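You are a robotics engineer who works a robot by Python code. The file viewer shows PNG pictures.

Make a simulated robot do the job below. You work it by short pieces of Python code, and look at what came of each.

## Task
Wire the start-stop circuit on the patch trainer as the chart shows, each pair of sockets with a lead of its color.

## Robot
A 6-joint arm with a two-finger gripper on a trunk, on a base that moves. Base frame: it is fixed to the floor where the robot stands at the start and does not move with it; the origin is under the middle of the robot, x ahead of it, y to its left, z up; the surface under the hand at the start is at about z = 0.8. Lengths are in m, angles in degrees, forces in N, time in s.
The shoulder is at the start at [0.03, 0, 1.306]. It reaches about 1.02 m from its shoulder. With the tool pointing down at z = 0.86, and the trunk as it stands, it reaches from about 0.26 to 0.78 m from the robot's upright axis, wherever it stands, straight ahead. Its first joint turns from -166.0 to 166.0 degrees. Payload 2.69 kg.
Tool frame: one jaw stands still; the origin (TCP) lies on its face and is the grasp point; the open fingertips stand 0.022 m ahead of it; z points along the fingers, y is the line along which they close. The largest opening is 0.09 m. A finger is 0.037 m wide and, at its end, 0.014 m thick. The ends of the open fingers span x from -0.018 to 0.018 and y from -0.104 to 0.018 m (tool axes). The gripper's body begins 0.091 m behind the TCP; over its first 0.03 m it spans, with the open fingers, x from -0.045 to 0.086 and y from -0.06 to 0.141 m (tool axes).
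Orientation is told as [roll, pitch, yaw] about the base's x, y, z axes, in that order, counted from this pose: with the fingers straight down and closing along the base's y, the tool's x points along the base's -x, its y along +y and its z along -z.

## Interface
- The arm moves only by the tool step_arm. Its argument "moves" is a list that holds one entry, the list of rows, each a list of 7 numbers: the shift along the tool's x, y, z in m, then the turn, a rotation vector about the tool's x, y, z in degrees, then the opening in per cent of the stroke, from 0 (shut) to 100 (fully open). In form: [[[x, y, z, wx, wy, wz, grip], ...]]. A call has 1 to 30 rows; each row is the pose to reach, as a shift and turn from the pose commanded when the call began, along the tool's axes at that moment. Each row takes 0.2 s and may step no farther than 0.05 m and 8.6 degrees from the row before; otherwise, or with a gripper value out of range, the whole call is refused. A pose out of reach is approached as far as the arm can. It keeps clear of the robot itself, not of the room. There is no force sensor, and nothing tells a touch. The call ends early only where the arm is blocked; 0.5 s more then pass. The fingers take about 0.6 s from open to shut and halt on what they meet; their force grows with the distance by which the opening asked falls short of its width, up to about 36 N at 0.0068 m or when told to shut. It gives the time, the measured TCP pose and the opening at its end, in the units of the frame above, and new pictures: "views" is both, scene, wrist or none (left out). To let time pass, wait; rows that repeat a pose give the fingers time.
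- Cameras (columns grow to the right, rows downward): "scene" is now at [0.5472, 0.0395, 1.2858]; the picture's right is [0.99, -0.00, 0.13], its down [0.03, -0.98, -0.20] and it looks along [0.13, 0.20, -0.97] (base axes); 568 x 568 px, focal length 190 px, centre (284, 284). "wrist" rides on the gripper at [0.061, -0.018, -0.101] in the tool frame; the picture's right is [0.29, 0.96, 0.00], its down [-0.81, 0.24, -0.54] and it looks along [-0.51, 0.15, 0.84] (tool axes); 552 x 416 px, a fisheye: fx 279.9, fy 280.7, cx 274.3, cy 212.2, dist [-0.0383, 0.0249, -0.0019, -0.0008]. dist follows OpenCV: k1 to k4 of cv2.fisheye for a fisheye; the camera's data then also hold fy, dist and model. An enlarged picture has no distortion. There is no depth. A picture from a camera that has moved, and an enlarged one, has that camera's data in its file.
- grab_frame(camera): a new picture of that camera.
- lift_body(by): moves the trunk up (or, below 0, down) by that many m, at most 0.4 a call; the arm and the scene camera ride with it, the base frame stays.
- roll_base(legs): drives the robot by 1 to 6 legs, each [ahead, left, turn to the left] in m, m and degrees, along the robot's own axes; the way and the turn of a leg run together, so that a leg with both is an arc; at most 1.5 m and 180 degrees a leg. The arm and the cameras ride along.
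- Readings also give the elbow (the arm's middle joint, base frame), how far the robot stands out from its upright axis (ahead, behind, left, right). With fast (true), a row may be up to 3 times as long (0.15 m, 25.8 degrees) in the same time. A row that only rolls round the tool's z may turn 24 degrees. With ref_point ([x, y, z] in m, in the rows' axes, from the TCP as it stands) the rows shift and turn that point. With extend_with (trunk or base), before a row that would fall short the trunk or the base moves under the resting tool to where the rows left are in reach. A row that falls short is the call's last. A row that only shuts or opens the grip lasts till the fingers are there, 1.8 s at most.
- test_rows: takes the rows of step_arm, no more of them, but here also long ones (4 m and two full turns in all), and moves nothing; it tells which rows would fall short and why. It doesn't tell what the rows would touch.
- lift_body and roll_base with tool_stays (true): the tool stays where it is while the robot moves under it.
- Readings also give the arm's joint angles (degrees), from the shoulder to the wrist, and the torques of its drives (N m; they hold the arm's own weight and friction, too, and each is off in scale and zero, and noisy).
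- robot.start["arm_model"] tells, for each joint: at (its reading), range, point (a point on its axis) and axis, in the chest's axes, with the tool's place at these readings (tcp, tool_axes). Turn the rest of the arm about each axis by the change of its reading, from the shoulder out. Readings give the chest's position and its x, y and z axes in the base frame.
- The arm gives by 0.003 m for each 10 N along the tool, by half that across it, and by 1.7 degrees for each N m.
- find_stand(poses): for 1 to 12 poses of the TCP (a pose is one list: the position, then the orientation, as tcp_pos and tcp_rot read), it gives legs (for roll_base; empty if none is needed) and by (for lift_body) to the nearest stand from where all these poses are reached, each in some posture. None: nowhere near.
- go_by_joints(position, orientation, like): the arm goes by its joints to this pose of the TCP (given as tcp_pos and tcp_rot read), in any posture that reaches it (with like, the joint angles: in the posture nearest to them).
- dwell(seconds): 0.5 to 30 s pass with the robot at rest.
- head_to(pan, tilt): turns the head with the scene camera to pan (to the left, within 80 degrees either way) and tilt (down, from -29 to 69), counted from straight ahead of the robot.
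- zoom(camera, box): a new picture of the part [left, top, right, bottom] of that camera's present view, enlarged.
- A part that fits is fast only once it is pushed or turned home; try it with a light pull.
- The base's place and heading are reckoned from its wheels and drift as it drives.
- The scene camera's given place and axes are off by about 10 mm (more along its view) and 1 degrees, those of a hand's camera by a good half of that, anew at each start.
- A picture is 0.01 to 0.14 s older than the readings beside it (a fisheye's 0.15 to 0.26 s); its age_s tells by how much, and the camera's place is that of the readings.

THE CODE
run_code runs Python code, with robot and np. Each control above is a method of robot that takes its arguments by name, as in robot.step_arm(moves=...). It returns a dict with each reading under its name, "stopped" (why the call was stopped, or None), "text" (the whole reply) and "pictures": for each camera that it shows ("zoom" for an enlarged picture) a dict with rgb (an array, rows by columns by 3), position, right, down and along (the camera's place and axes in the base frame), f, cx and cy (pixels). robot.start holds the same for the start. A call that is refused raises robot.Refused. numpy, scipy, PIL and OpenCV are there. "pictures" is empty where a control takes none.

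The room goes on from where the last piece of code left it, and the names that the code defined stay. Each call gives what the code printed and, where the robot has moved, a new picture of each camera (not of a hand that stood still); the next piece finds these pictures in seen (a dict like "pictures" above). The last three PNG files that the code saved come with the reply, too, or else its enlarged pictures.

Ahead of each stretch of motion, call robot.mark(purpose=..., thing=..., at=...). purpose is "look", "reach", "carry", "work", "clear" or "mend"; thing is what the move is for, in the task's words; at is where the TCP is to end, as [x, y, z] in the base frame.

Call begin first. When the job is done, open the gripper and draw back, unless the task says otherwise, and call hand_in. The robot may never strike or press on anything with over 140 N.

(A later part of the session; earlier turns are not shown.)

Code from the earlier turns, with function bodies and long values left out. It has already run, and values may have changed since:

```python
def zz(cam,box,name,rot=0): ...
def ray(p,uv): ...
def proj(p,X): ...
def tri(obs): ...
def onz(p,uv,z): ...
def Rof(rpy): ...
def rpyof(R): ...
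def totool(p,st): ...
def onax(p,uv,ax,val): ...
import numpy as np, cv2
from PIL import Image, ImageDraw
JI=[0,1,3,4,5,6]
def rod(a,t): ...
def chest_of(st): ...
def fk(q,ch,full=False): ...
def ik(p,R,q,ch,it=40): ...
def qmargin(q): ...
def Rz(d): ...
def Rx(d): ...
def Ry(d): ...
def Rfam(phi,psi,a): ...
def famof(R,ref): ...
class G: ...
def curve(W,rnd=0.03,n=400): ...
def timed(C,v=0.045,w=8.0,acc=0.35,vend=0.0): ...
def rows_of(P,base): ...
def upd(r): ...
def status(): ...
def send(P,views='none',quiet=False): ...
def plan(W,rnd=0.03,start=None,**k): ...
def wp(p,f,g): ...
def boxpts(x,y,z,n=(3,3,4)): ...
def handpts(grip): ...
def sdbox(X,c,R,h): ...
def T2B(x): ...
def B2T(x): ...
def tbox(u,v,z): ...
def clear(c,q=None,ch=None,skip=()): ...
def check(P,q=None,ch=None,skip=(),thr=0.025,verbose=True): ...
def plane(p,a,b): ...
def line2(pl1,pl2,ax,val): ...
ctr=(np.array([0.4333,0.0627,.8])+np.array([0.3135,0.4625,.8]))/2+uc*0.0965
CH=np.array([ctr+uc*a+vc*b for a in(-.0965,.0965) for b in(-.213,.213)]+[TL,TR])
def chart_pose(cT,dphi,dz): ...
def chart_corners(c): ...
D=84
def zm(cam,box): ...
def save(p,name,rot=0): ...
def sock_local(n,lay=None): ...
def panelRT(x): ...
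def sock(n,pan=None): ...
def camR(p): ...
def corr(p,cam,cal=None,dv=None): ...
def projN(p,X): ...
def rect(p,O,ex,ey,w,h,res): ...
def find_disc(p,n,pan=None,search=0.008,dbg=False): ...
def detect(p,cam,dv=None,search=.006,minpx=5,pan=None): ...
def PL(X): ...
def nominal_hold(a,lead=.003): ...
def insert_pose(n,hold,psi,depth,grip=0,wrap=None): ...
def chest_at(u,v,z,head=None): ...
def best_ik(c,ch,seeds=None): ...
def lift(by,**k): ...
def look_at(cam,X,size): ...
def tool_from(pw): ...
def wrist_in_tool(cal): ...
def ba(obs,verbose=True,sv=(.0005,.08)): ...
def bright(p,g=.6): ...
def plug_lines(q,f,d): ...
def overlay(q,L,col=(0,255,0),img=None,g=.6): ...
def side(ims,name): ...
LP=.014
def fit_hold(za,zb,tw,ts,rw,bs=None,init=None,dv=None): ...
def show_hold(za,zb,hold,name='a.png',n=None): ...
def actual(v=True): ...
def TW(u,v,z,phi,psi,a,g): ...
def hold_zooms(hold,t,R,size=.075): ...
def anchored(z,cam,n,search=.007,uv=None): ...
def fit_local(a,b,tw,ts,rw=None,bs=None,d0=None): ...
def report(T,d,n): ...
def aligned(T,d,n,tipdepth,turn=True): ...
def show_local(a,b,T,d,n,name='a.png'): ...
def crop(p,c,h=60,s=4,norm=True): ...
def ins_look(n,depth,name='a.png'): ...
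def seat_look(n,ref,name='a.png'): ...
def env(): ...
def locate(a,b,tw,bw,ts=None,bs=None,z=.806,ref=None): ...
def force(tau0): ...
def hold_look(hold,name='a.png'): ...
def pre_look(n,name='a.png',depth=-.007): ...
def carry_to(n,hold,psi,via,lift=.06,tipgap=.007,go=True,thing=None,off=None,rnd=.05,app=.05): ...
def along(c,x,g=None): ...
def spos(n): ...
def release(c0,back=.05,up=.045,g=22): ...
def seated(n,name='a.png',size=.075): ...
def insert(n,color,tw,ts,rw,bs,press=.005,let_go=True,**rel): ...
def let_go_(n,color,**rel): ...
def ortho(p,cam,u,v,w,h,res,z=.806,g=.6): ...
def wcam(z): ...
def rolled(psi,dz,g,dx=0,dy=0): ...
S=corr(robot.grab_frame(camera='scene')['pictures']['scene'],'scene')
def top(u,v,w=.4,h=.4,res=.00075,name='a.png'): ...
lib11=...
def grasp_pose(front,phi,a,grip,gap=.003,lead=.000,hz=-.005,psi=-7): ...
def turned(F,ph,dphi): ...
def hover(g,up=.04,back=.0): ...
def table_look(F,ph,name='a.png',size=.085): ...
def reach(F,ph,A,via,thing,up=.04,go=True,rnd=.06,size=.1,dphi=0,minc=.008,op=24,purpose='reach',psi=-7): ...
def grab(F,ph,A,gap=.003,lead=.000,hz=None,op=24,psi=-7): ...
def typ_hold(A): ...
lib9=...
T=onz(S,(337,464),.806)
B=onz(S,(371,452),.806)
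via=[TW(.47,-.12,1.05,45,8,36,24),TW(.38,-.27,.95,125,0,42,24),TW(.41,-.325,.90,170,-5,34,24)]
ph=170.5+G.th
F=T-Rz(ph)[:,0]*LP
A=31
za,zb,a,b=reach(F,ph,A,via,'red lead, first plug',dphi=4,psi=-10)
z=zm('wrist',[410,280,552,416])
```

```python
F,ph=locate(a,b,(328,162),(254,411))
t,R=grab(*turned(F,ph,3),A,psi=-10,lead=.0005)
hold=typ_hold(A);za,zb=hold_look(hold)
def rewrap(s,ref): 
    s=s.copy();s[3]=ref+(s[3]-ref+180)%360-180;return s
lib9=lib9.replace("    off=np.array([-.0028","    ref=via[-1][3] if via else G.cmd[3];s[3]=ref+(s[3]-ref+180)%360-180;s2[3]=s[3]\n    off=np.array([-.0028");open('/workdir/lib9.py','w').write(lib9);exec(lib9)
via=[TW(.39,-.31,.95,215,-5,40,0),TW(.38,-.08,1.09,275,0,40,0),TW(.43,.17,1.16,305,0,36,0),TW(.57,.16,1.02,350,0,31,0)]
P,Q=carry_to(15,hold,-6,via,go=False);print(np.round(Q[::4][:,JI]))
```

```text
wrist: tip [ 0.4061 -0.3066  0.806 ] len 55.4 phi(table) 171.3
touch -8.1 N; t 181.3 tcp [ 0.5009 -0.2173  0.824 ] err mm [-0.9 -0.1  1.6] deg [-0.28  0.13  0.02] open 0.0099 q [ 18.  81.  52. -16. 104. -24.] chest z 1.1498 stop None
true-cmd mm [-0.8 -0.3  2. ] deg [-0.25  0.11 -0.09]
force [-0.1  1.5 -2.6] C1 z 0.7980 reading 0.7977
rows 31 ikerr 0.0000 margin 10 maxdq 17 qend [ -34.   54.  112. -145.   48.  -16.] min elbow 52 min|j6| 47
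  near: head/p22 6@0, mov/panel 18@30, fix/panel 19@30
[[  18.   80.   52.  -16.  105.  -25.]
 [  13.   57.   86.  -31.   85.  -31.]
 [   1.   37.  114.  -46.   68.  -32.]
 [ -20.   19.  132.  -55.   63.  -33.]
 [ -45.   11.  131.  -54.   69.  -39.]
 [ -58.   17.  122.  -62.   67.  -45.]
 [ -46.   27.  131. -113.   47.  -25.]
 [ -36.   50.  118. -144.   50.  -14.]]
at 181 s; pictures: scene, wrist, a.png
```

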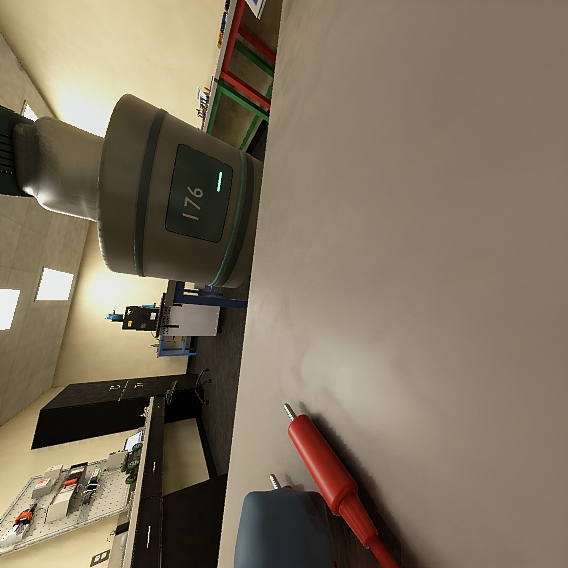

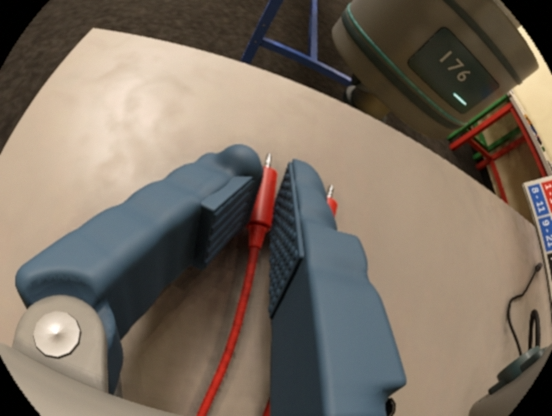

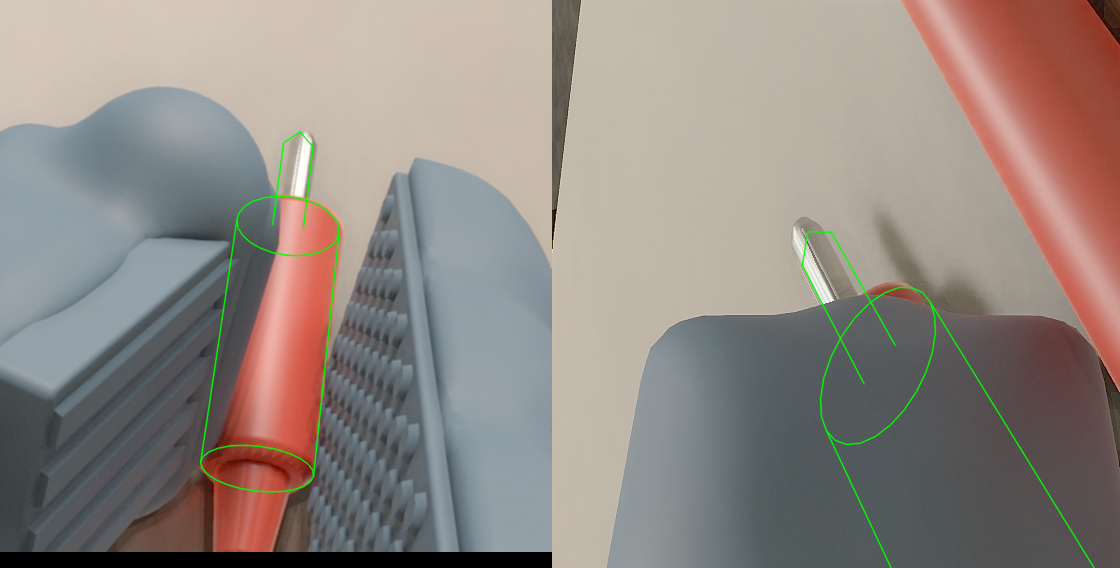

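```python
via=[TW(.39,-.32,.96,210,-5,40,0),TW(.41,-.08,1.10,275,0,40,0),TW(.44,.18,1.16,305,0,36,0),TW(.57,.16,1.02,350,0,31,0)]
n=15
za,zb,a,b=carry_to(n,hold,-4,via,thing='red lead, plug for socket 15')
```

```text
rows 31 ikerr 0.0000 margin 10 maxdq 17 qend [ -33.   54.  113. -147.   48.  -13.] min elbow 52 min|j6| 47
  near: head/p22 7@0, mov/panel 18@30, fix/panel 19@30
t 189.8 tcp [0.629  0.2787 0.8836] err mm [-2.5 -0.4  3.3] deg [-0.16  0.14 -0.05] open 0.0094 q [ -33.   53.  114. -147.   48.  -13.] chest z 1.1495 stop None
wrist disc off mm [-2.8 -2.4] inl 58; scene disc off mm [ 0.6 -0.1] inl 60;
at 190 s; pictures: scene, wrist, a.png, b.png
```

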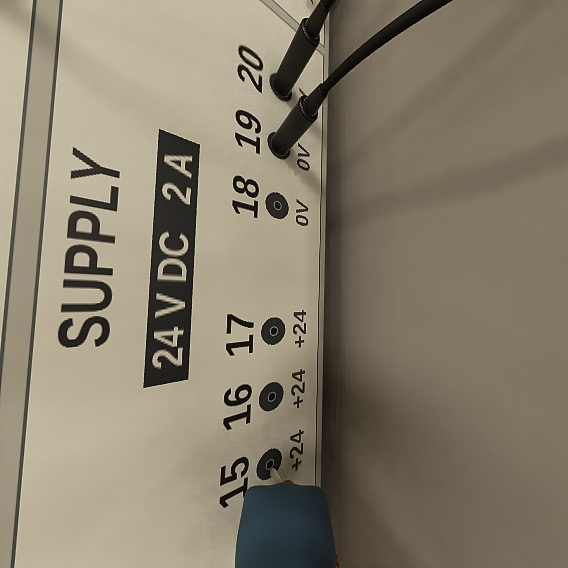

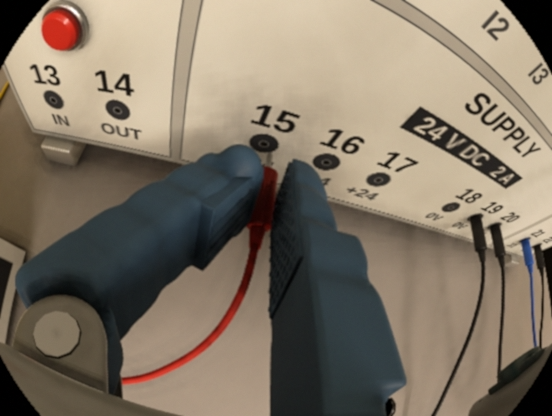

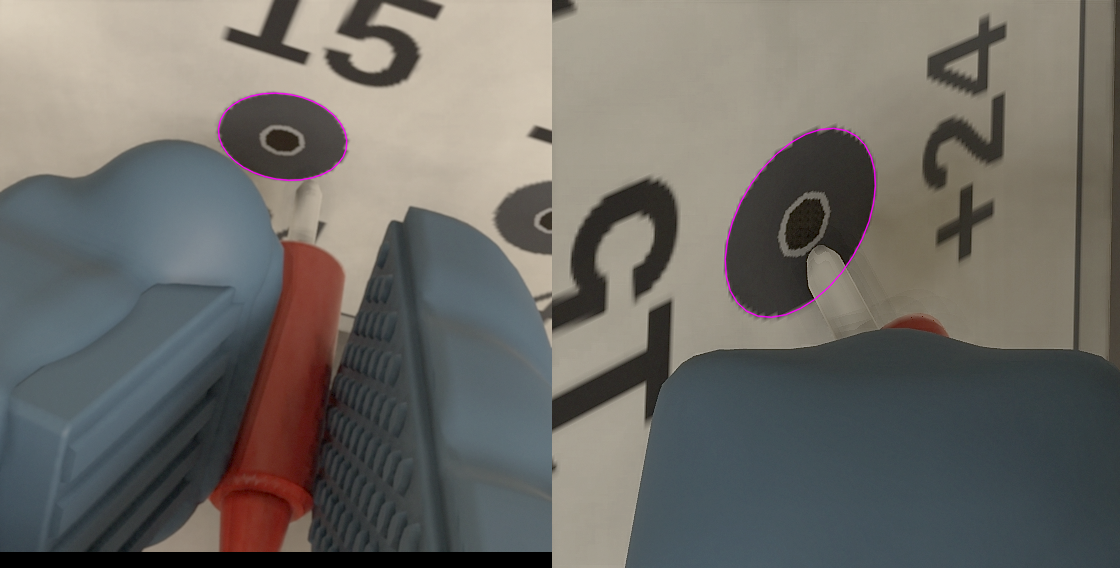

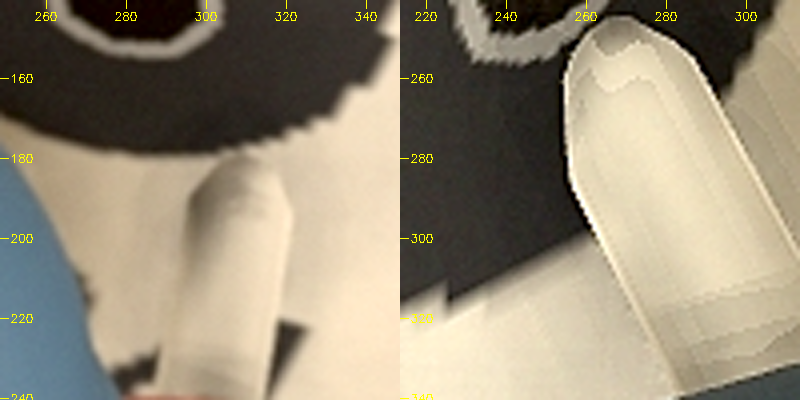

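```python
insert(15,'red',(310,182),(265,250),(260,497),(297,322))
```

```text
res [ 1.2 -0.5 -0.6  1.6 -0.6 -0.5  0.1 -1.5  1.9]
tip: depth -7.6 left -4.0 up 2.5 mm; axis left -2.4 up -1.9 deg
fed: depth 5.6 force [ 3.5  2.9 -1.3] 0.01
pressed: depth 13.9 force [17.1  3.5 -3.7] 0.0097
pulled: depth 13.2 force [-2.9  1.3  0.8]
t 195.8 tcp [0.5992 0.2765 0.9241] err mm [-3.   1.   2.2] deg [-0.27  0.01 -0.37] open 0.0198 q [ -35.   47.  121. -148.   50.  -12.] chest z 1.1499 stop None
wrist disc off mm [-1.5 -1.5] inl 38; scene disc off mm [0.7 0.1] inl 39;
at 196 s; pictures: scene, wrist, a.png
```

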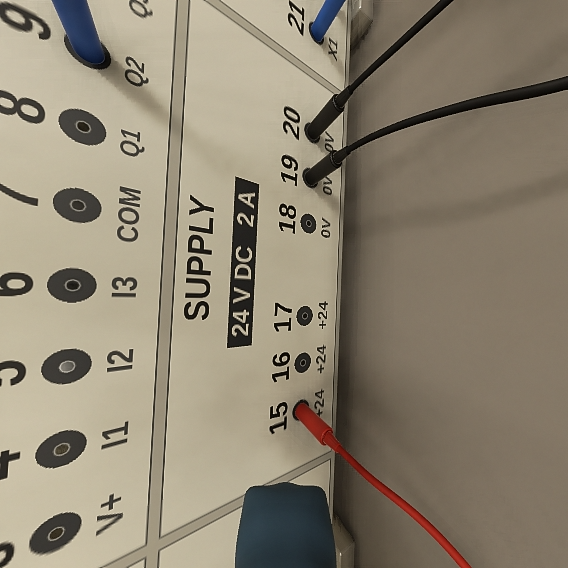

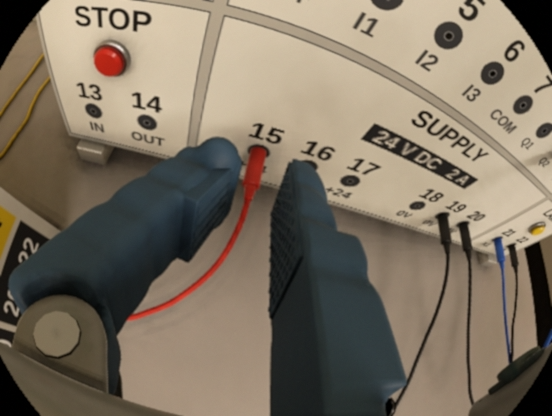

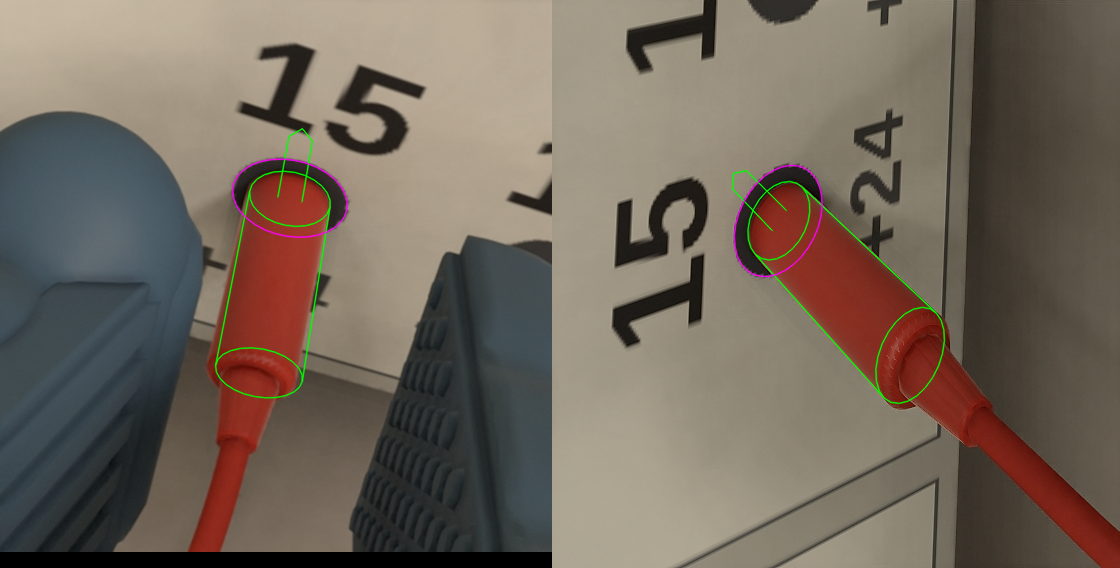

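```python
robot.mark(purpose='reach',thing='red lead, plug for socket 13',at=[float(x) for x in T2B([.44,-.03,.825])])
P=plan([TW(.52,.11,.96,335,-4,33,24),TW(.44,.02,.95,285,-5,36,24)],rnd=.05)
Q,w_,me,mm=check(P,thr=.04);assert me<1e-3 and mm>3 and min(v[0] for v in w_.values())>.01
send(P);actual();top(.48,-.02,.42,.4)
```

```text
rows 12 ikerr 0.0000 margin 15 maxdq 11 qend [-41.  39. 125. -62.  60. -24.] min elbow 122 min|j6| 50
  near: mov/p15 31@0, fix/p15 33@0
t 198.6 tcp [0.4262 0.1051 0.9519] err mm [-1.9  1.5  1.9] deg [ 0.05 -0.08 -0.11] open 0.0217 q [-41.  39. 125. -62.  61. -23.] chest z 1.1506 stop None
true-cmd mm [-2.6  2.2  1.6] deg [-0.03 -0.19 -0.12]
at 199 s; pictures: scene, wrist, a.png
```

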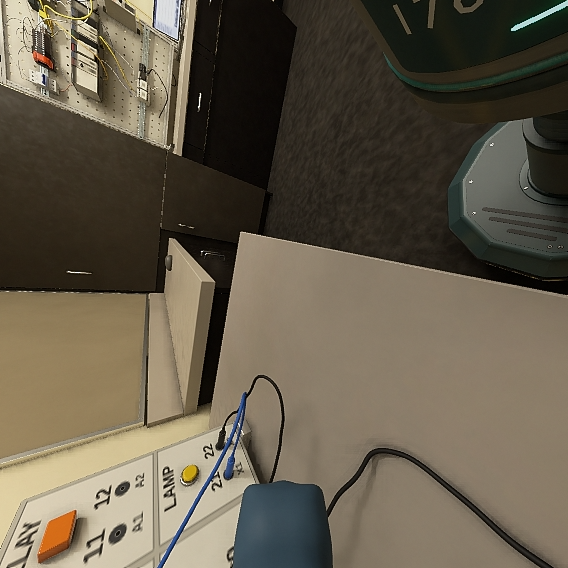

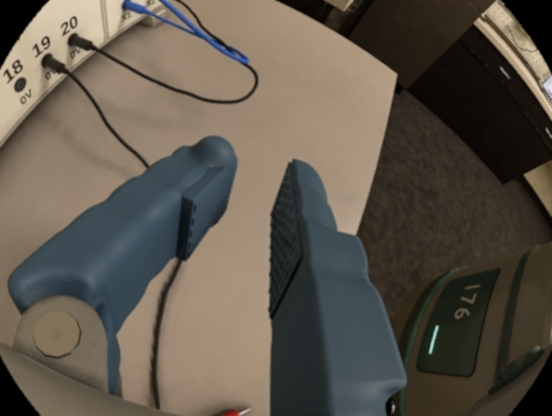

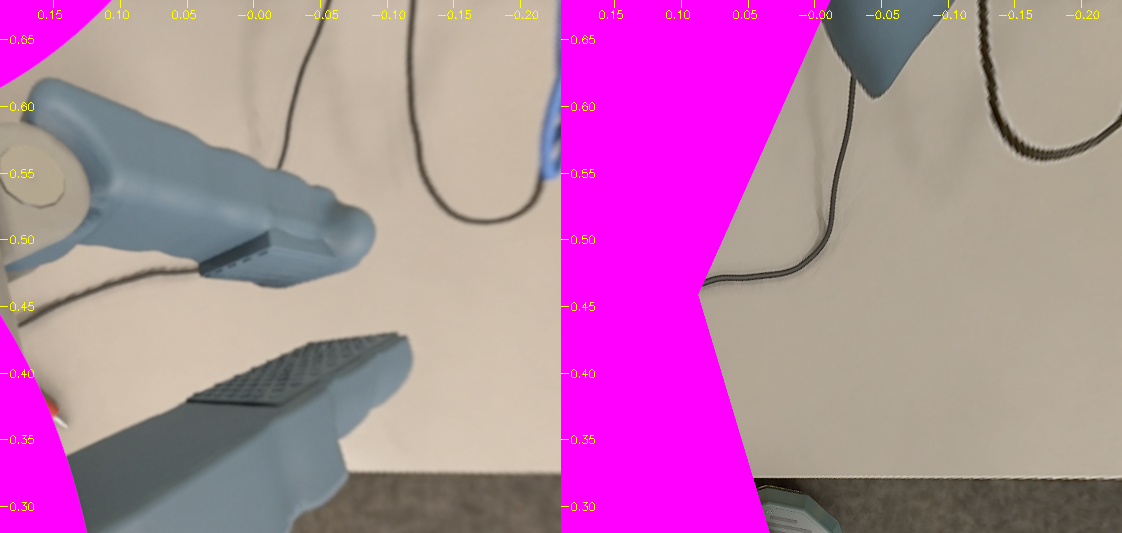

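```python
robot.mark(purpose='look',thing='free red and black plugs',at=[float(x) for x in G.p])
r=robot.head_to(pan=-78,tilt=35);upd(r);Sh=r['pictures']['scene']
Image.fromarray(ortho(Sh,'scene',.5,.17,.4,.44,.0007)).save('a.png')
```

```text
at 200 s; pictures: scene, wrist, a.png
```

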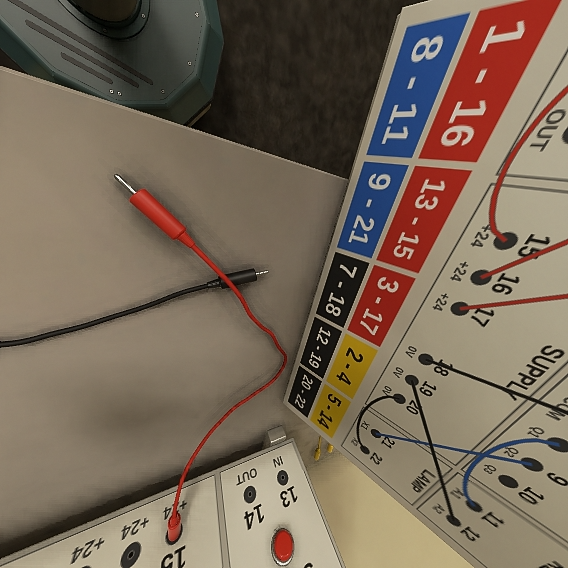

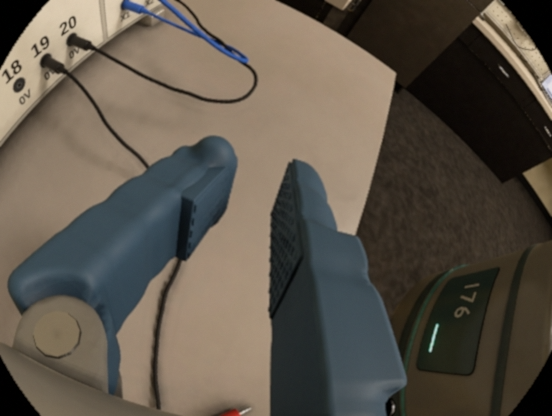

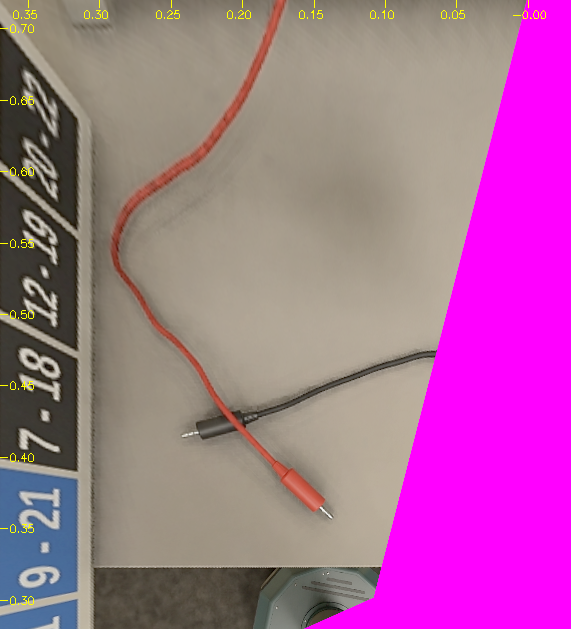

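```python
q=corr(Sh,'scene')
def from_px(q,tip,boot):
    T=onz(q,tip,.806);B=onz(q,boot,.806);ph=np.degrees(np.arctan2(*(T-B)[1::-1]))%360;print(B2T(T),ph-G.th);return T-Rz(ph)[:,0]*LP,ph
G.redA=from_px(q,(115,175),(190,242));G.blkB=from_px(q,(268,271),(208,285))
upd(robot.head_to(pan=0,tilt=3))
c=G.chart_park.copy();Rc=Rfam(*c[3:6])
pre=wp(c[:3]+Rc@[0,.009,-.075],c[3:6],35);mid_=wp(c[:3]+Rc@[0,.007,-.025],c[3:6],33);ing=wp(c[:3]+Rc@[0,.005,0],c[3:6],28)
robot.mark(purpose='reach',thing='chart',at=[float(x) for x in c[:3]])
P=plan([TW(.44,.18,1.12,315,-15,62,30),wp(pre[:3]+[0,0,.02],pre[3:6],35),pre],rnd=.04)
Q,w_,me,mm=check(P,thr=.04);print(np.round(Q[::4][:,JI]));assert me<1e-3 and mm>3 and min(v[0] for v in w_.values())>.01
send(P);t,R=actual()
za=zm('wrist',[110,10,370,270]);zb=zm('scene',[200,400,368,568]);side([bright(za,.8),bright(zb,.8)],'a.png')
```

```text
[0.3574 0.1371 0.806 ] 227.5450457864028
[0.4149 0.243  0.806 ] 105.55671983702322
rows 15 ikerr 0.0000 margin 13 maxdq 11 qend [ -68.   52.   52.  -17.  102. -123.] min elbow 52 min|j6| 58
  near: mov/chart 33@11, fix/chart 40@14
[[ -41.   38.  125.  -61.   60.  -26.]
 [ -48.   20.  119.  -41.   61.  -66.]
 [ -57.   25.   97.  -23.   75.  -99.]
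 [ -66.   46.   61.  -17.   98. -120.]]
t 205.8 tcp [0.3195 0.5471 1.119 ] err mm [-1.9  0.3  3.7] deg [0.04 0.31 0.09] open 0.0307 q [ -68.   51.   52.  -17.  102. -123.] chest z 1.15 stop None
true-cmd mm [-2.2  0.4  1.6] deg [-0.06  0.09  0.1 ]
at 206 s; pictures: scene, wrist, a.png
```

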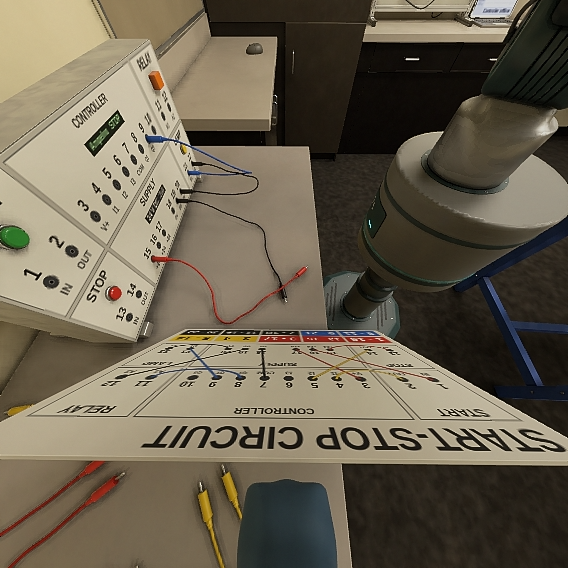

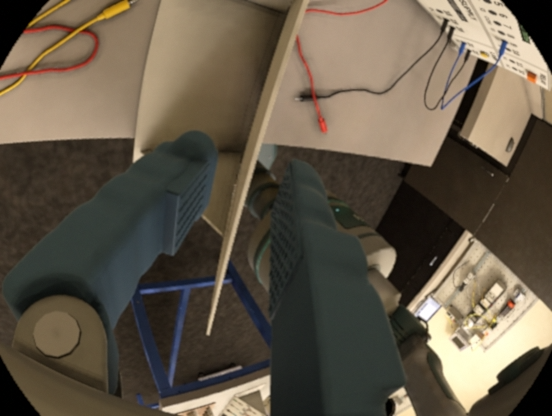

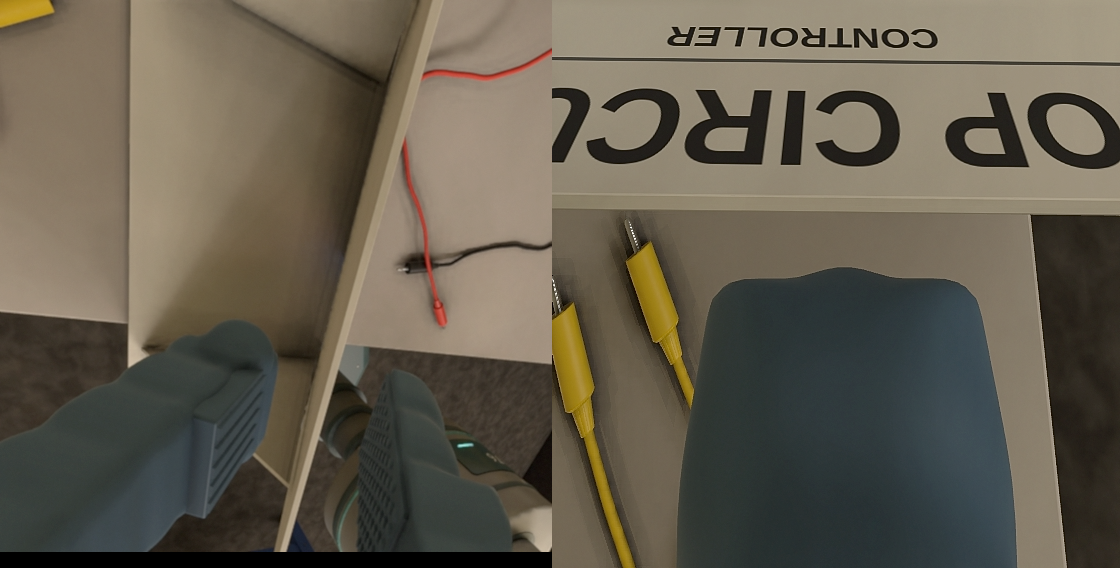

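```python
def edge_in_tool(za,zb,wl,sl):
    t,R=tool_from(za);pl=line2(plane(corr(za,'wrist'),*wl),plane(corr(zb,'scene'),*sl),0,t[0]) if False else None
    A_=totool(corr(za,'wrist'),{'tcp_pos':t,'tcp_rot':rpyof(R)});B_=totool(corr(zb,'scene'),{'tcp_pos':t,'tcp_rot':rpyof(R)})
    return [line2(plane(A_,*wl),plane(B_,*sl),0,x) for x in(-.1,0,.1)]
E=edge_in_tool(za,zb,((444,0),(290,552)),((0,194),(568,200)));print(E)
c0=G.cmd.copy();Rc=Rfam(*c0[3:6]);dy=E[1][1]+.0008;dz=E[1][2]+.02
g=wp(c0[:3]+Rc@[0,dy,dz],c0[3:6],12);print(g[:3]-G.chart_park[:3])
P=np.vstack([plan([wp(c0[:3]+Rc@[0,dy+.008,dz-.025],c0[3:6],32),wp(c0[:3]+Rc@[0,dy+.003,dz],c0[3:6],24)],rnd=.008,v=.025),[g,np.r_[g[:6],0]]])
send(P);G.chart_grip2=G.cmd.copy()
H2=G.cmd.copy();ctr2=T2B([.425,.405,.8]);CH2=np.array([ctr2+Rz(D)@(x-ctr) for x in CH])
def cpose(u,v,dphi,dz): return wp(T2B([u,v,.8])+Rz(dphi)@(H2[:3]-ctr2)+[0,0,dz],(H2[3]+dphi,H2[4],H2[5]),0)
def ccorn(c): return np.array([B2T(c[:3]+Rz(c[3]-H2[3])@(x-H2[:3])) for x in CH2])
G.chart=None
W=[cpose(.425,.41,0,.07),cpose(.43,.33,-35,.19),cpose(.43,.12,-82,.24),cpose(.43,-.12,-98,.24),cpose(.425,-.33,-150,.2),cpose(.415,-.392,-180,.09),cpose(.415,-.392,-180,.015)]
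P=plan(W,rnd=.035,v=.04,w=7)
Q=check(P,thr=.05)[0];print(np.round(Q[::4][:,JI]))
for c in P[::2]:
    K=ccorn(c);Eg=np.vstack([np.linspace(K[0],K[1],9),np.linspace(K[0],K[2],5),np.linspace(K[1],K[3],5)])
    print('umax %.2f rmin %.2f zbase %.2f v %.2f..%.2f'%(K[:,0].max(),np.hypot(Eg[:,0],Eg[:,1]).min(),K[0,2],K[:,1].min(),K[:,1].max()))
```

```text
[array([-0.1   , -0.0115,  0.0555]), array([ 0.    , -0.012 ,  0.0572]), array([ 0.1   , -0.0126,  0.0588])]
[-0.0002  0.0008 -0.003 ]
t 208.4 tcp [0.3247 0.5193 1.0441] err mm [-2.6  2.1  0.8] deg [ 0.51 -0.   -0.01] open 0.0027 q [ -67.   50.   67.  -17.   90. -120.] chest z 1.15 stop None
rows 35 ikerr 0.0000 margin 0 maxdq 5 qend [ 44.  48.  69.  17.  90. -59.] min elbow 54 min|j6| 90
  near: 
[[ -67.   50.   65.  -17.   91. -121.]
 [ -61.   44.   57.  -12.  108. -113.]
 [ -49.   36.   60.   -4.  114.  -97.]
 [ -32.   26.   72.    2.  112.  -86.]
 [ -13.   22.   78.    1.  111.  -89.]
 [   6.   25.   74.   -2.  112.  -94.]
 [  23.   33.   65.    4.  113.  -83.]
 [  36.   42.   56.   11.  111.  -68.]
 [  44.   46.   67.   17.   93.  -58.]]
umax 0.64 rmin 0.37 zbase 0.81 v 0.31..0.50
umax 0.65 rmin 0.38 zbase 0.88 v 0.29..0.51
umax 0.66 rmin 0.39 zbase 0.93 v 0.21..0.52
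umax 0.66 rmin 0.41 zbase 0.98 v 0.14..0.53
umax 0.65 rmin 0.41 zbase 1.00 v 0.06..0.50
umax 0.62 rmin 0.38 zbase 1.02 v -0.01..0.45
umax 0.58 rmin 0.36 zbase 1.03 v -0.08..0.39
umax 0.55 rmin 0.34 zbase 1.04 v -0.14..0.31
umax 0.53 rmin 0.33 zbase 1.04 v -0.20..0.23
umax 0.54 rmin 0.34 zbase 1.04 v -0.28..0.15
umax 0.57 rmin 0.35 zbase 1.04 v -0.37..0.09
umax 0.61 rmin 0.37 zbase 1.03 v -0.43..0.04
umax 0.63 rmin 0.39 zbase 1.02 v -0.47..-0.02
umax 0.65 rmin 0.40 zbase 1.00 v -0.51..-0.10
umax 0.66 rmin 0.39 zbase 0.97 v -0.52..-0.18
umax 0.65 rmin 0.36 zbase 0.92 v -0.50..-0.25
umax 0.64 rmin 0.36 zbase 0.85 v -0.49..-0.29
umax 0.64 rmin 0.36 zbase 0.81 v -0.49..-0.29
at 208 s; pictures: scene, wrist
```

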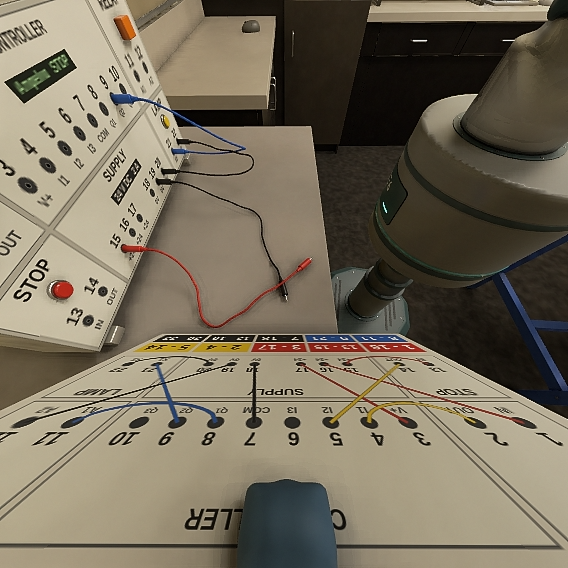

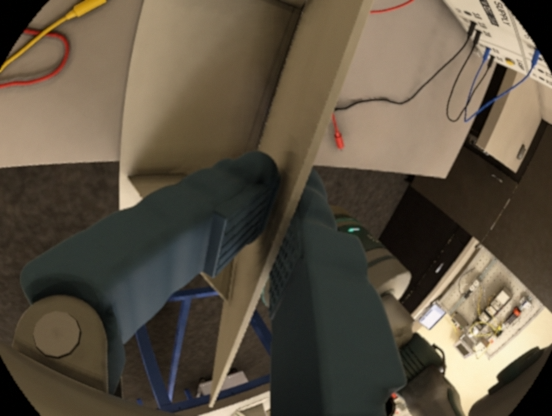

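```python
W=[cpose(.425,.41,0,.07),cpose(.41,.33,-35,.14),cpose(.385,.12,-84,.17),cpose(.385,-.13,-96,.17),cpose(.40,-.34,-150,.15),cpose(.41,-.392,-180,.08),cpose(.41,-.392,-180,.012)]
P=plan(W,rnd=.035,v=.045,w=8)
Q,w_,me,mm=check(P,thr=.05)
K=np.array([ccorn(c) for c in P]);print(K[:,:,0].max(),np.hypot(K[:,:4,0],K[:,:4,1]).min(),K[:,:,0].min());assert me<1e-3 and mm>5
robot.mark(purpose='carry',thing='chart',at=[float(x) for x in cpose(.41,-.392,-180,0)[:3]])
send(P)
```

```text
rows 31 ikerr 0.0000 margin 9 maxdq 6 qend [ 44.  48.  70.  17.  89. -60.] min elbow 61 min|j6| 89
  near: 
0.6489012345531034 0.329173639248565 0.16679315904630784
!!! time: 210.4
tcp_pos: [0.3466, 0.447, 1.1743]
tcp_rot: [30.9, -0.1, 160.1]
opening: 0.0027
joint angles: [-57.5, 39.7, 0.0, 65.0, -6.6, 105.3, -102.6]
joint torques: [0.21, -30.45, -0.22, -12.17, -0.18, 1.19, -0.02]
elbow: [0.184, 0.2452, 1.4385]
out of reach, approached as far as the arm can: row 7 (row 7: the arm would meet the robot's body; short by 0.032 m and 8.0 degrees)
joints allow a turn about the tool's z of: [0.0, -70.0]
trunk travel left (down, up): [-0.219, 0.321]
robot x, y, heading: [0.0018, 0.0003, -0.1]
stands out: [0.455, 0.27, 0.628, 0.27]
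chest position: [0.003, 0.0038, 1.1503]
chest axes: [[1.0, 0.0, -0.0024], [0.0, 1.0, -0.0028], [0.0024, 0.0028, 1.0]]
head pan, tilt: [-0.1, 3.0]
t 210.4 tcp [0.3466 0.447  1.1743] err mm [-142.9  781.3   42.4] deg [  0.13  -0.14 143.46] open 0.0027 q [ -58.   40.   65.   -7.  105. -103.] chest z 1.1503 stop None
Traceback (most recent call last):
  File "code93", line 7, in <module>
    send(P)
    ~~~~^^^
RuntimeError: move fell short
at 210 s; pictures: scene, wrist
```

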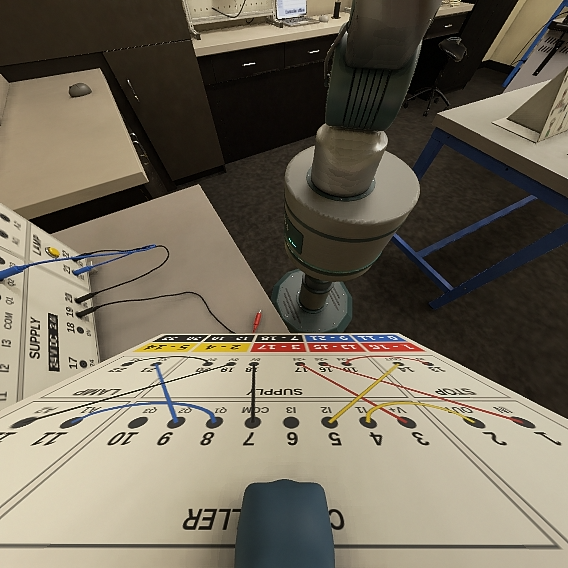

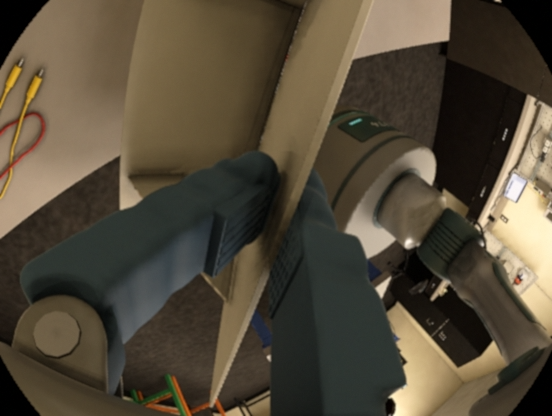

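```python
print(P[5],G.p-P[5][:3],famof(G.R,P[5][3:6]));G.cmd=P[5].copy()
def selftest(P):
    "asks the robot about the first 30 rows, and about the later ones as one longer way"
    P=np.array(P);k=list(range(len(P))) if len(P)<=30 else sorted(set(np.linspace(0,len(P)-1,30).round().astype(int)))
    t=robot.test_rows(moves=[rows_of(P[k],G.cmd)])['text'];ok=t.startswith('every row')
    if not ok: print(t)
    return ok
r=lift(.12)
W=[cpose(.39,.14,-80,.20),cpose(.385,-.13,-96,.18),cpose(.40,-.34,-150,.17),cpose(.41,-.392,-180,.135)]
P=plan(W,rnd=.035,v=.045,w=8)
Q,w_,me,mm=check(P,thr=.05);print(np.round(Q[::4][:,JI]));print(selftest(P))
```

```text
[  0.3488   0.4474   1.1751 339.875  -31.      90.       0.    ] [-0.0022 -0.0004 -0.0008] [340.1598 -30.8999  90.1165]
trunk moved 0.11919999999999997
t 212.4 tcp [0.3466 0.4468 1.2928] err mm [-2.2 -0.6 -2.3] deg [0.13 0.06 0.22] open 0.0027 q [ -58.   40.   65.   -7.  105. -103.] chest z 1.2695 stop None
rows 25 ikerr 0.0000 margin 10 maxdq 6 qend [ 44.  47.  70.  17.  89. -60.] min elbow 67 min|j6| 84
  near: 
[[ -56.   39.   67.   -6.  105. -102.]
 [ -40.   29.   89.    1.   93.  -88.]
 [ -19.   23.  102.    2.   85.  -88.]
 [   3.   25.  101.   -4.   84.  -97.]
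 [  24.   34.   88.    1.   89.  -89.]
 [  38.   44.   72.   10.   94.  -73.]
 [  44.   47.   70.   17.   89.  -60.]]
True
at 212 s; pictures: scene, wrist
```

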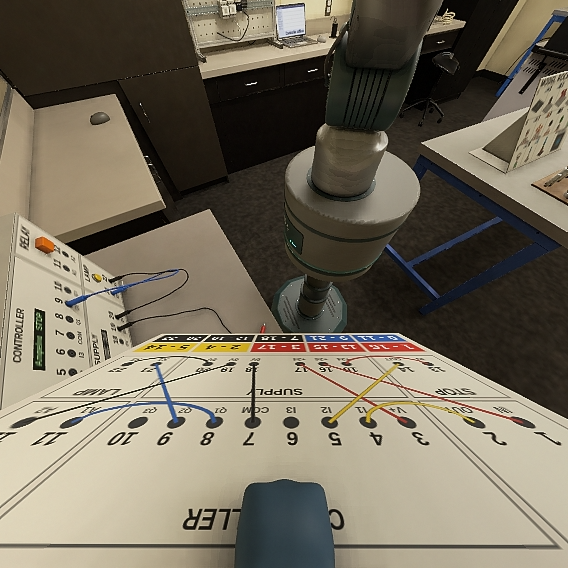

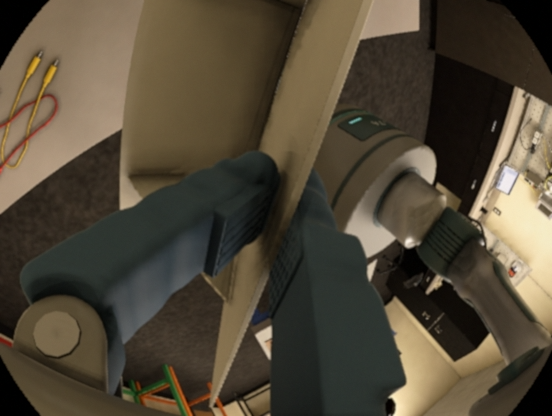

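```python
robot.mark(purpose='carry',thing='chart',at=[float(x) for x in cpose(.41,-.392,-180,0)[:3]])
send(P);actual()
S_=corr(robot.grab_frame(camera='scene')['pictures']['scene'],'scene')
K=ccorn(cpose(.41,-.392,-180,0));print(K)
W_=corr(G.fr['wrist'],'wrist')
L=[np.vstack([np.linspace(T2B(K[i]),T2B(K[j]),12) for i,j in((0,1),(1,3),(3,2),(2,0))])]
side([overlay(W_,L,g=.8),overlay(S_,L,g=.8)],'a.png')
```

```text
t 218.5 tcp [ 0.4926 -0.3443  1.1761] err mm [ 2.7  0.8 -2.2] deg [-0.26  0.25  0.49] open 0.0027 q [ 44.  46.  72.  17.  88. -60.] chest z 1.2695 stop None
true-cmd mm [ 2.4  0.5 -1.6] deg [-0.17  0.21  0.46]
[[ 0.1965 -0.2966  0.8   ]
 [ 0.6225 -0.2944  0.8   ]
 [ 0.1975 -0.4896  0.8   ]
 [ 0.6235 -0.4874  0.8   ]
 [ 0.6333 -0.4474  1.0563]
 [ 0.204  -0.4497  1.0554]]
at 219 s; pictures: scene, wrist, a.png
```

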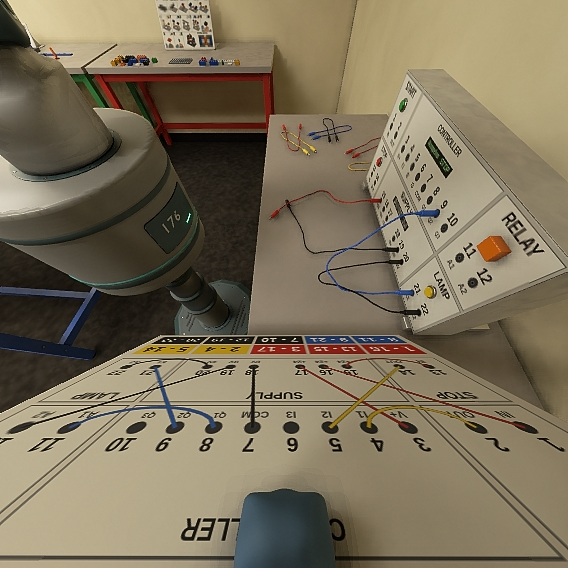

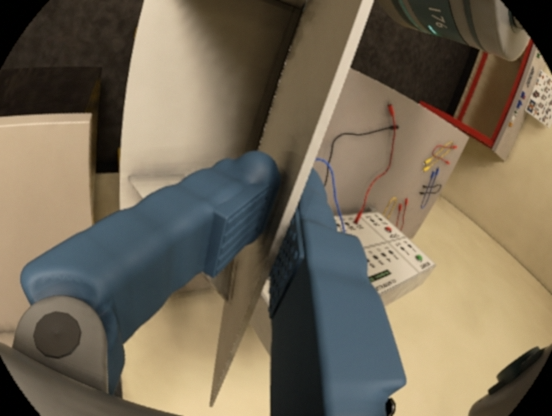

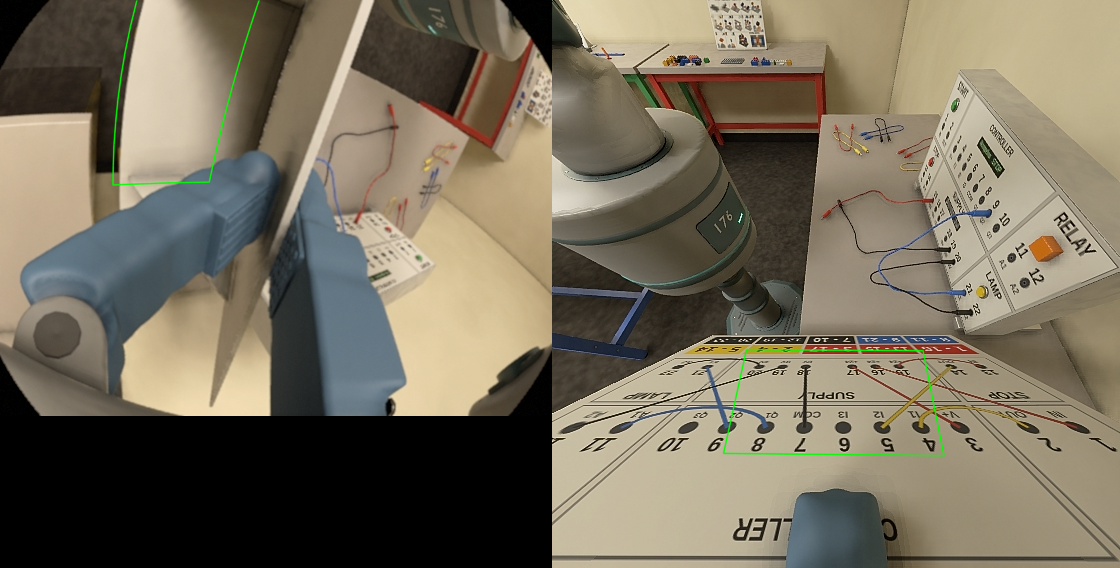

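```python
r=lift(-.12)
tau0=np.array(G.st['joint torques'])
c=cpose(.428,-.39,-180,0);c[2]+=np.clip(-(G.p[2]-G.cmd[2])+.0008,-.002,.003)
u=c.copy();u[2]+=.008
send(plan([u,c],v=.012,rnd=.004));print(force(tau0));G.chart_park2=G.cmd.copy()
G.chart=(np.array([.437,-.4465,1.056]),-89.7)
Rc=Rfam(*c[3:6])
robot.mark(purpose='clear',thing='chart',at=[float(x) for x in c[:3]+Rc@[0,.012,-.08]])
P=np.vstack([[wp(c[:3],c[3:6],25)],plan([wp(c[:3]+Rc@[0,.006,-.005],c[3:6],30),wp(c[:3]+Rc@[0,.011,-.08],c[3:6],32)],start=wp(c[:3],c[3:6],25),rnd=.005,v=.035)])
assert selftest(P);send(P);actual()
S_=robot.grab_frame(camera='scene')['pictures']['scene']
ZL=[zm('scene',[255,105,405,255])];save(ZL[0],'a.png')
```

```text
trunk moved -0.11870000000000003
t 220.6 tcp [ 0.4931 -0.3453  1.056 ] err mm [ 3.2 -0.2 -2.3] deg [-0.02  0.1   0.49] open 0.0027 q [ 44.  46.  72.  17.  88. -60.] chest z 1.1508 stop None
t 221.9 tcp [ 0.5108 -0.3407  1.0445] err mm [ 3.6 -1.  -1.8] deg [-0.02  0.1   0.29] open 0.0027 q [ 42.  48.  70.  18.  88. -59.] chest z 1.1508 stop None
[-0.0731 -0.4123  0.4003]
t 223.9 tcp [ 0.5168 -0.3708  1.1185] err mm [ 3.4  0.1 -2.1] deg [-0.04  0.2   0.39] open 0.0289 q [ 44.  49.  56.  17. 100. -56.] chest z 1.1507 stop None
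true-cmd mm [ 2.6 -0.8 -1.9] deg [-0.08  0.08  0.38]
at 224 s; pictures: scene, wrist, a.png
```

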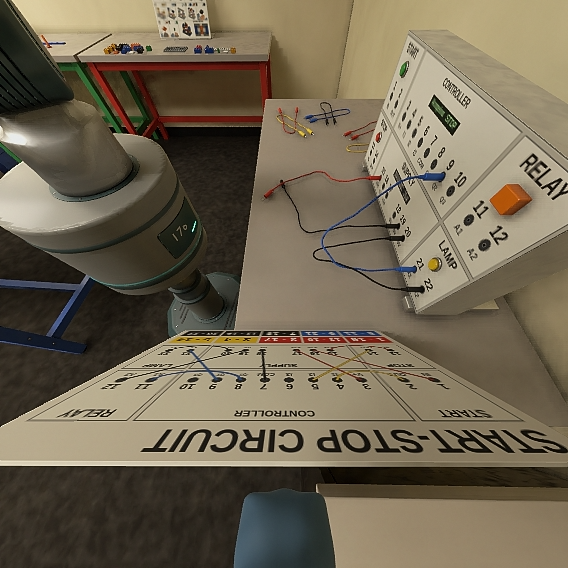

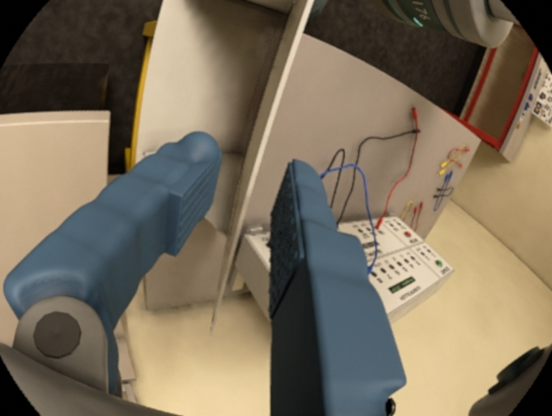

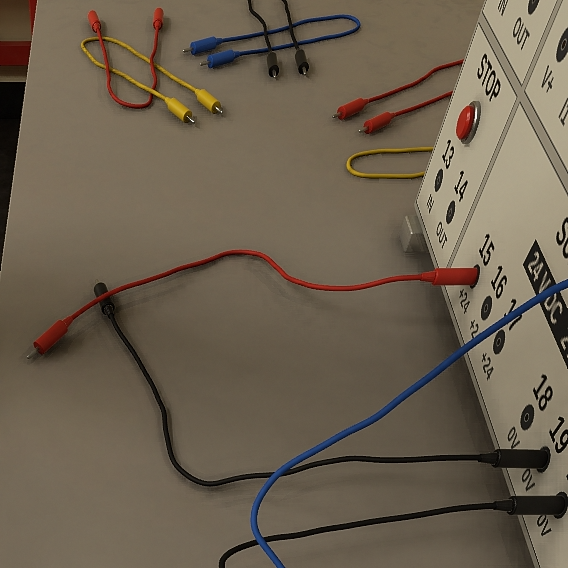

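```python
lib9=lib9.replace("    assert me<1e-3 and mm>1.5","    assert selftest(P)\n    assert me<1e-3 and mm>1.5");open('/workdir/lib9.py','w').write(lib9);exec(lib9)
lib11=lib11.replace("    assert me<1e-3 and mm>2","    assert selftest(P)\n    assert me<1e-3 and mm>2")+r'''
def selftest(P):
    P=np.array(P);k=list(range(len(P))) if len(P)<=30 else sorted(set(np.linspace(0,len(P)-1,30).round().astype(int)))
    rows=rows_of(P[k],G.cmd)
    t=robot.test_rows(moves=[rows])['text'];ok=t.startswith('every row')
    if not ok: print(t)
    return ok
def from_px(q,tip,boot):
    T=onz(q,tip,.806);B=onz(q,boot,.806);ph=np.degrees(np.arctan2(*(T-B)[1::-1]))%360;print(B2T(T),ph-G.th);return T-Rz(ph)[:,0]*LP,ph
''';open('/workdir/lib11.py','w').write(lib11);exec(lib11)
F,ph=G.redA;A=28
za,zb,a,b=reach(F,ph,A,[TW(.43,-.33,1.13,188,-20,82,28),TW(.37,.04,1.04,215,-7,48,24)],'red lead, plug for socket 13')
```

```text
rows 19 ikerr 0.0000 margin 17 maxdq 9 qend [-44.  66.  86. -10.  90. -13.] min elbow 60 min|j6| 77
  near: mov/chart 25@1
rows 1 ikerr 0.0000 margin 27 maxdq 5 qend [-44.  71.  83. -10.  88. -13.] min elbow 83 min|j6| 88
  near: body/table 17@0, head/table 20@0
t 228.8 tcp [0.3418 0.2425 0.8629] err mm [ 1.1  0.4 -0.1] deg [0.07 0.2  0.16] open 0.022 q [-44.  65.  87. -10.  90. -13.] chest z 1.1512 stop None
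true-cmd mm [ 0.2  0.1 -0.9] deg [0.14 0.24 0.05]
at 229 s; pictures: scene, wrist, a.png
```

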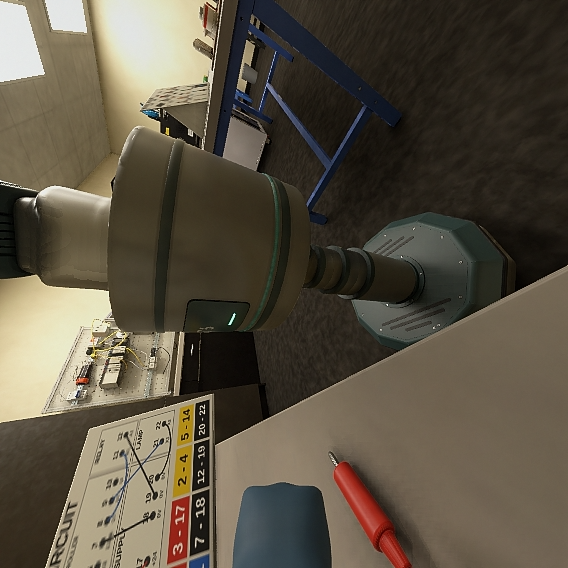

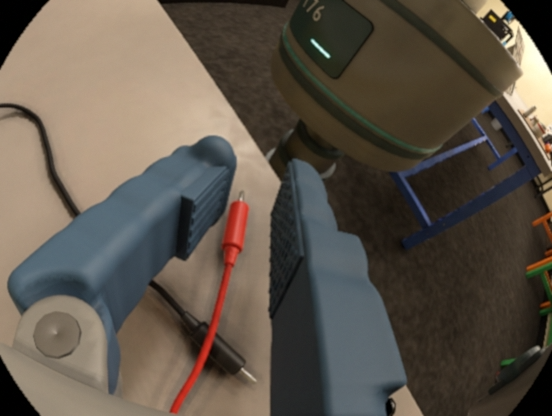

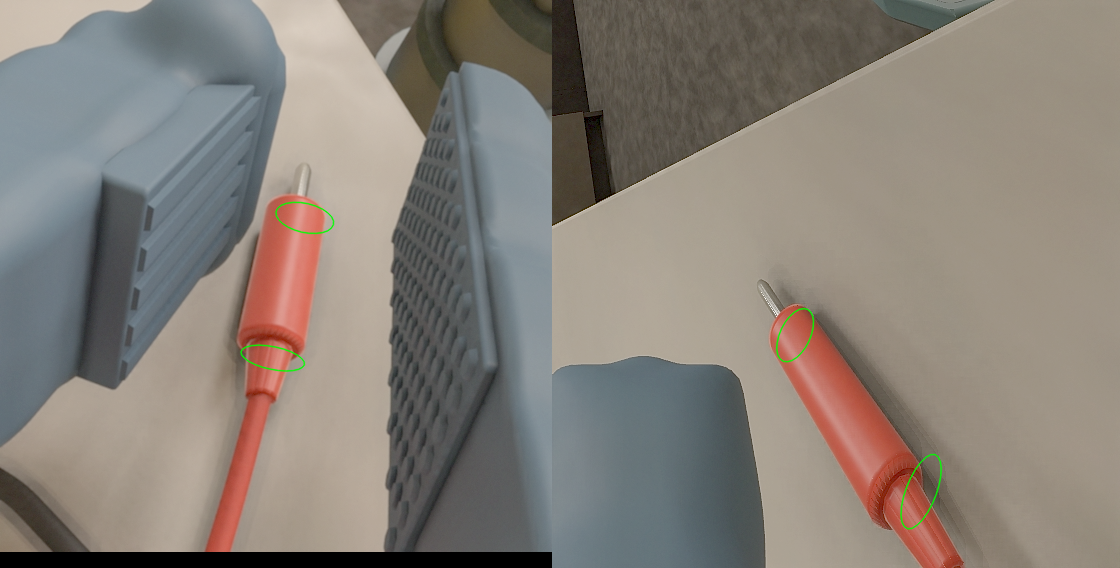

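```python
X=tri([(a,(304,165)),(b,(208,281))]);Y=tri([(a,(271,341)),(b,(343,492))]);print(B2T(X[0]),X[1],B2T(Y[0]),Y[1]);d=X[0]-Y[0];print(np.linalg.norm(d),np.degrees(np.arcsin(d[2]/np.linalg.norm(d))),np.degrees(np.arctan2(d[1],d[0]))%360-G.th)
```

```text
[0.3575 0.1347 0.802 ] [0.0007, 0.0007] [0.3874 0.1677 0.8095] [0.0004, 0.0004]
0.0451905121355421 -9.569081262670794 227.87589262421255
at 229 s; pictures: none, as the robot has not moved
```

```python
dd=d/np.linalg.norm(d);F=X[0]-dd*LP;ph=np.degrees(np.arctan2(d[1],d[0]))%360
t,R=grab(F,ph,34,lead=-.002)
hold=typ_hold(25);za,zb=hold_look(hold)
```

```text
touch -12.4 N; t 231.0 tcp [0.3423 0.2367 0.8253] err mm [ 0.8 -0.5  2.3] deg [-0.17  0.49  0.19] open 0.0104 q [-43.  66.  89. -10.  81. -14.] chest z 1.1522 stop None
true-cmd mm [ 0.6 -0.3  2.5] deg [-0.11  0.42  0.15]
force [  3.1   0.2 -12.8] C1 z 0.7986 reading 0.7984
at 231 s; pictures: scene, wrist, a.png
```

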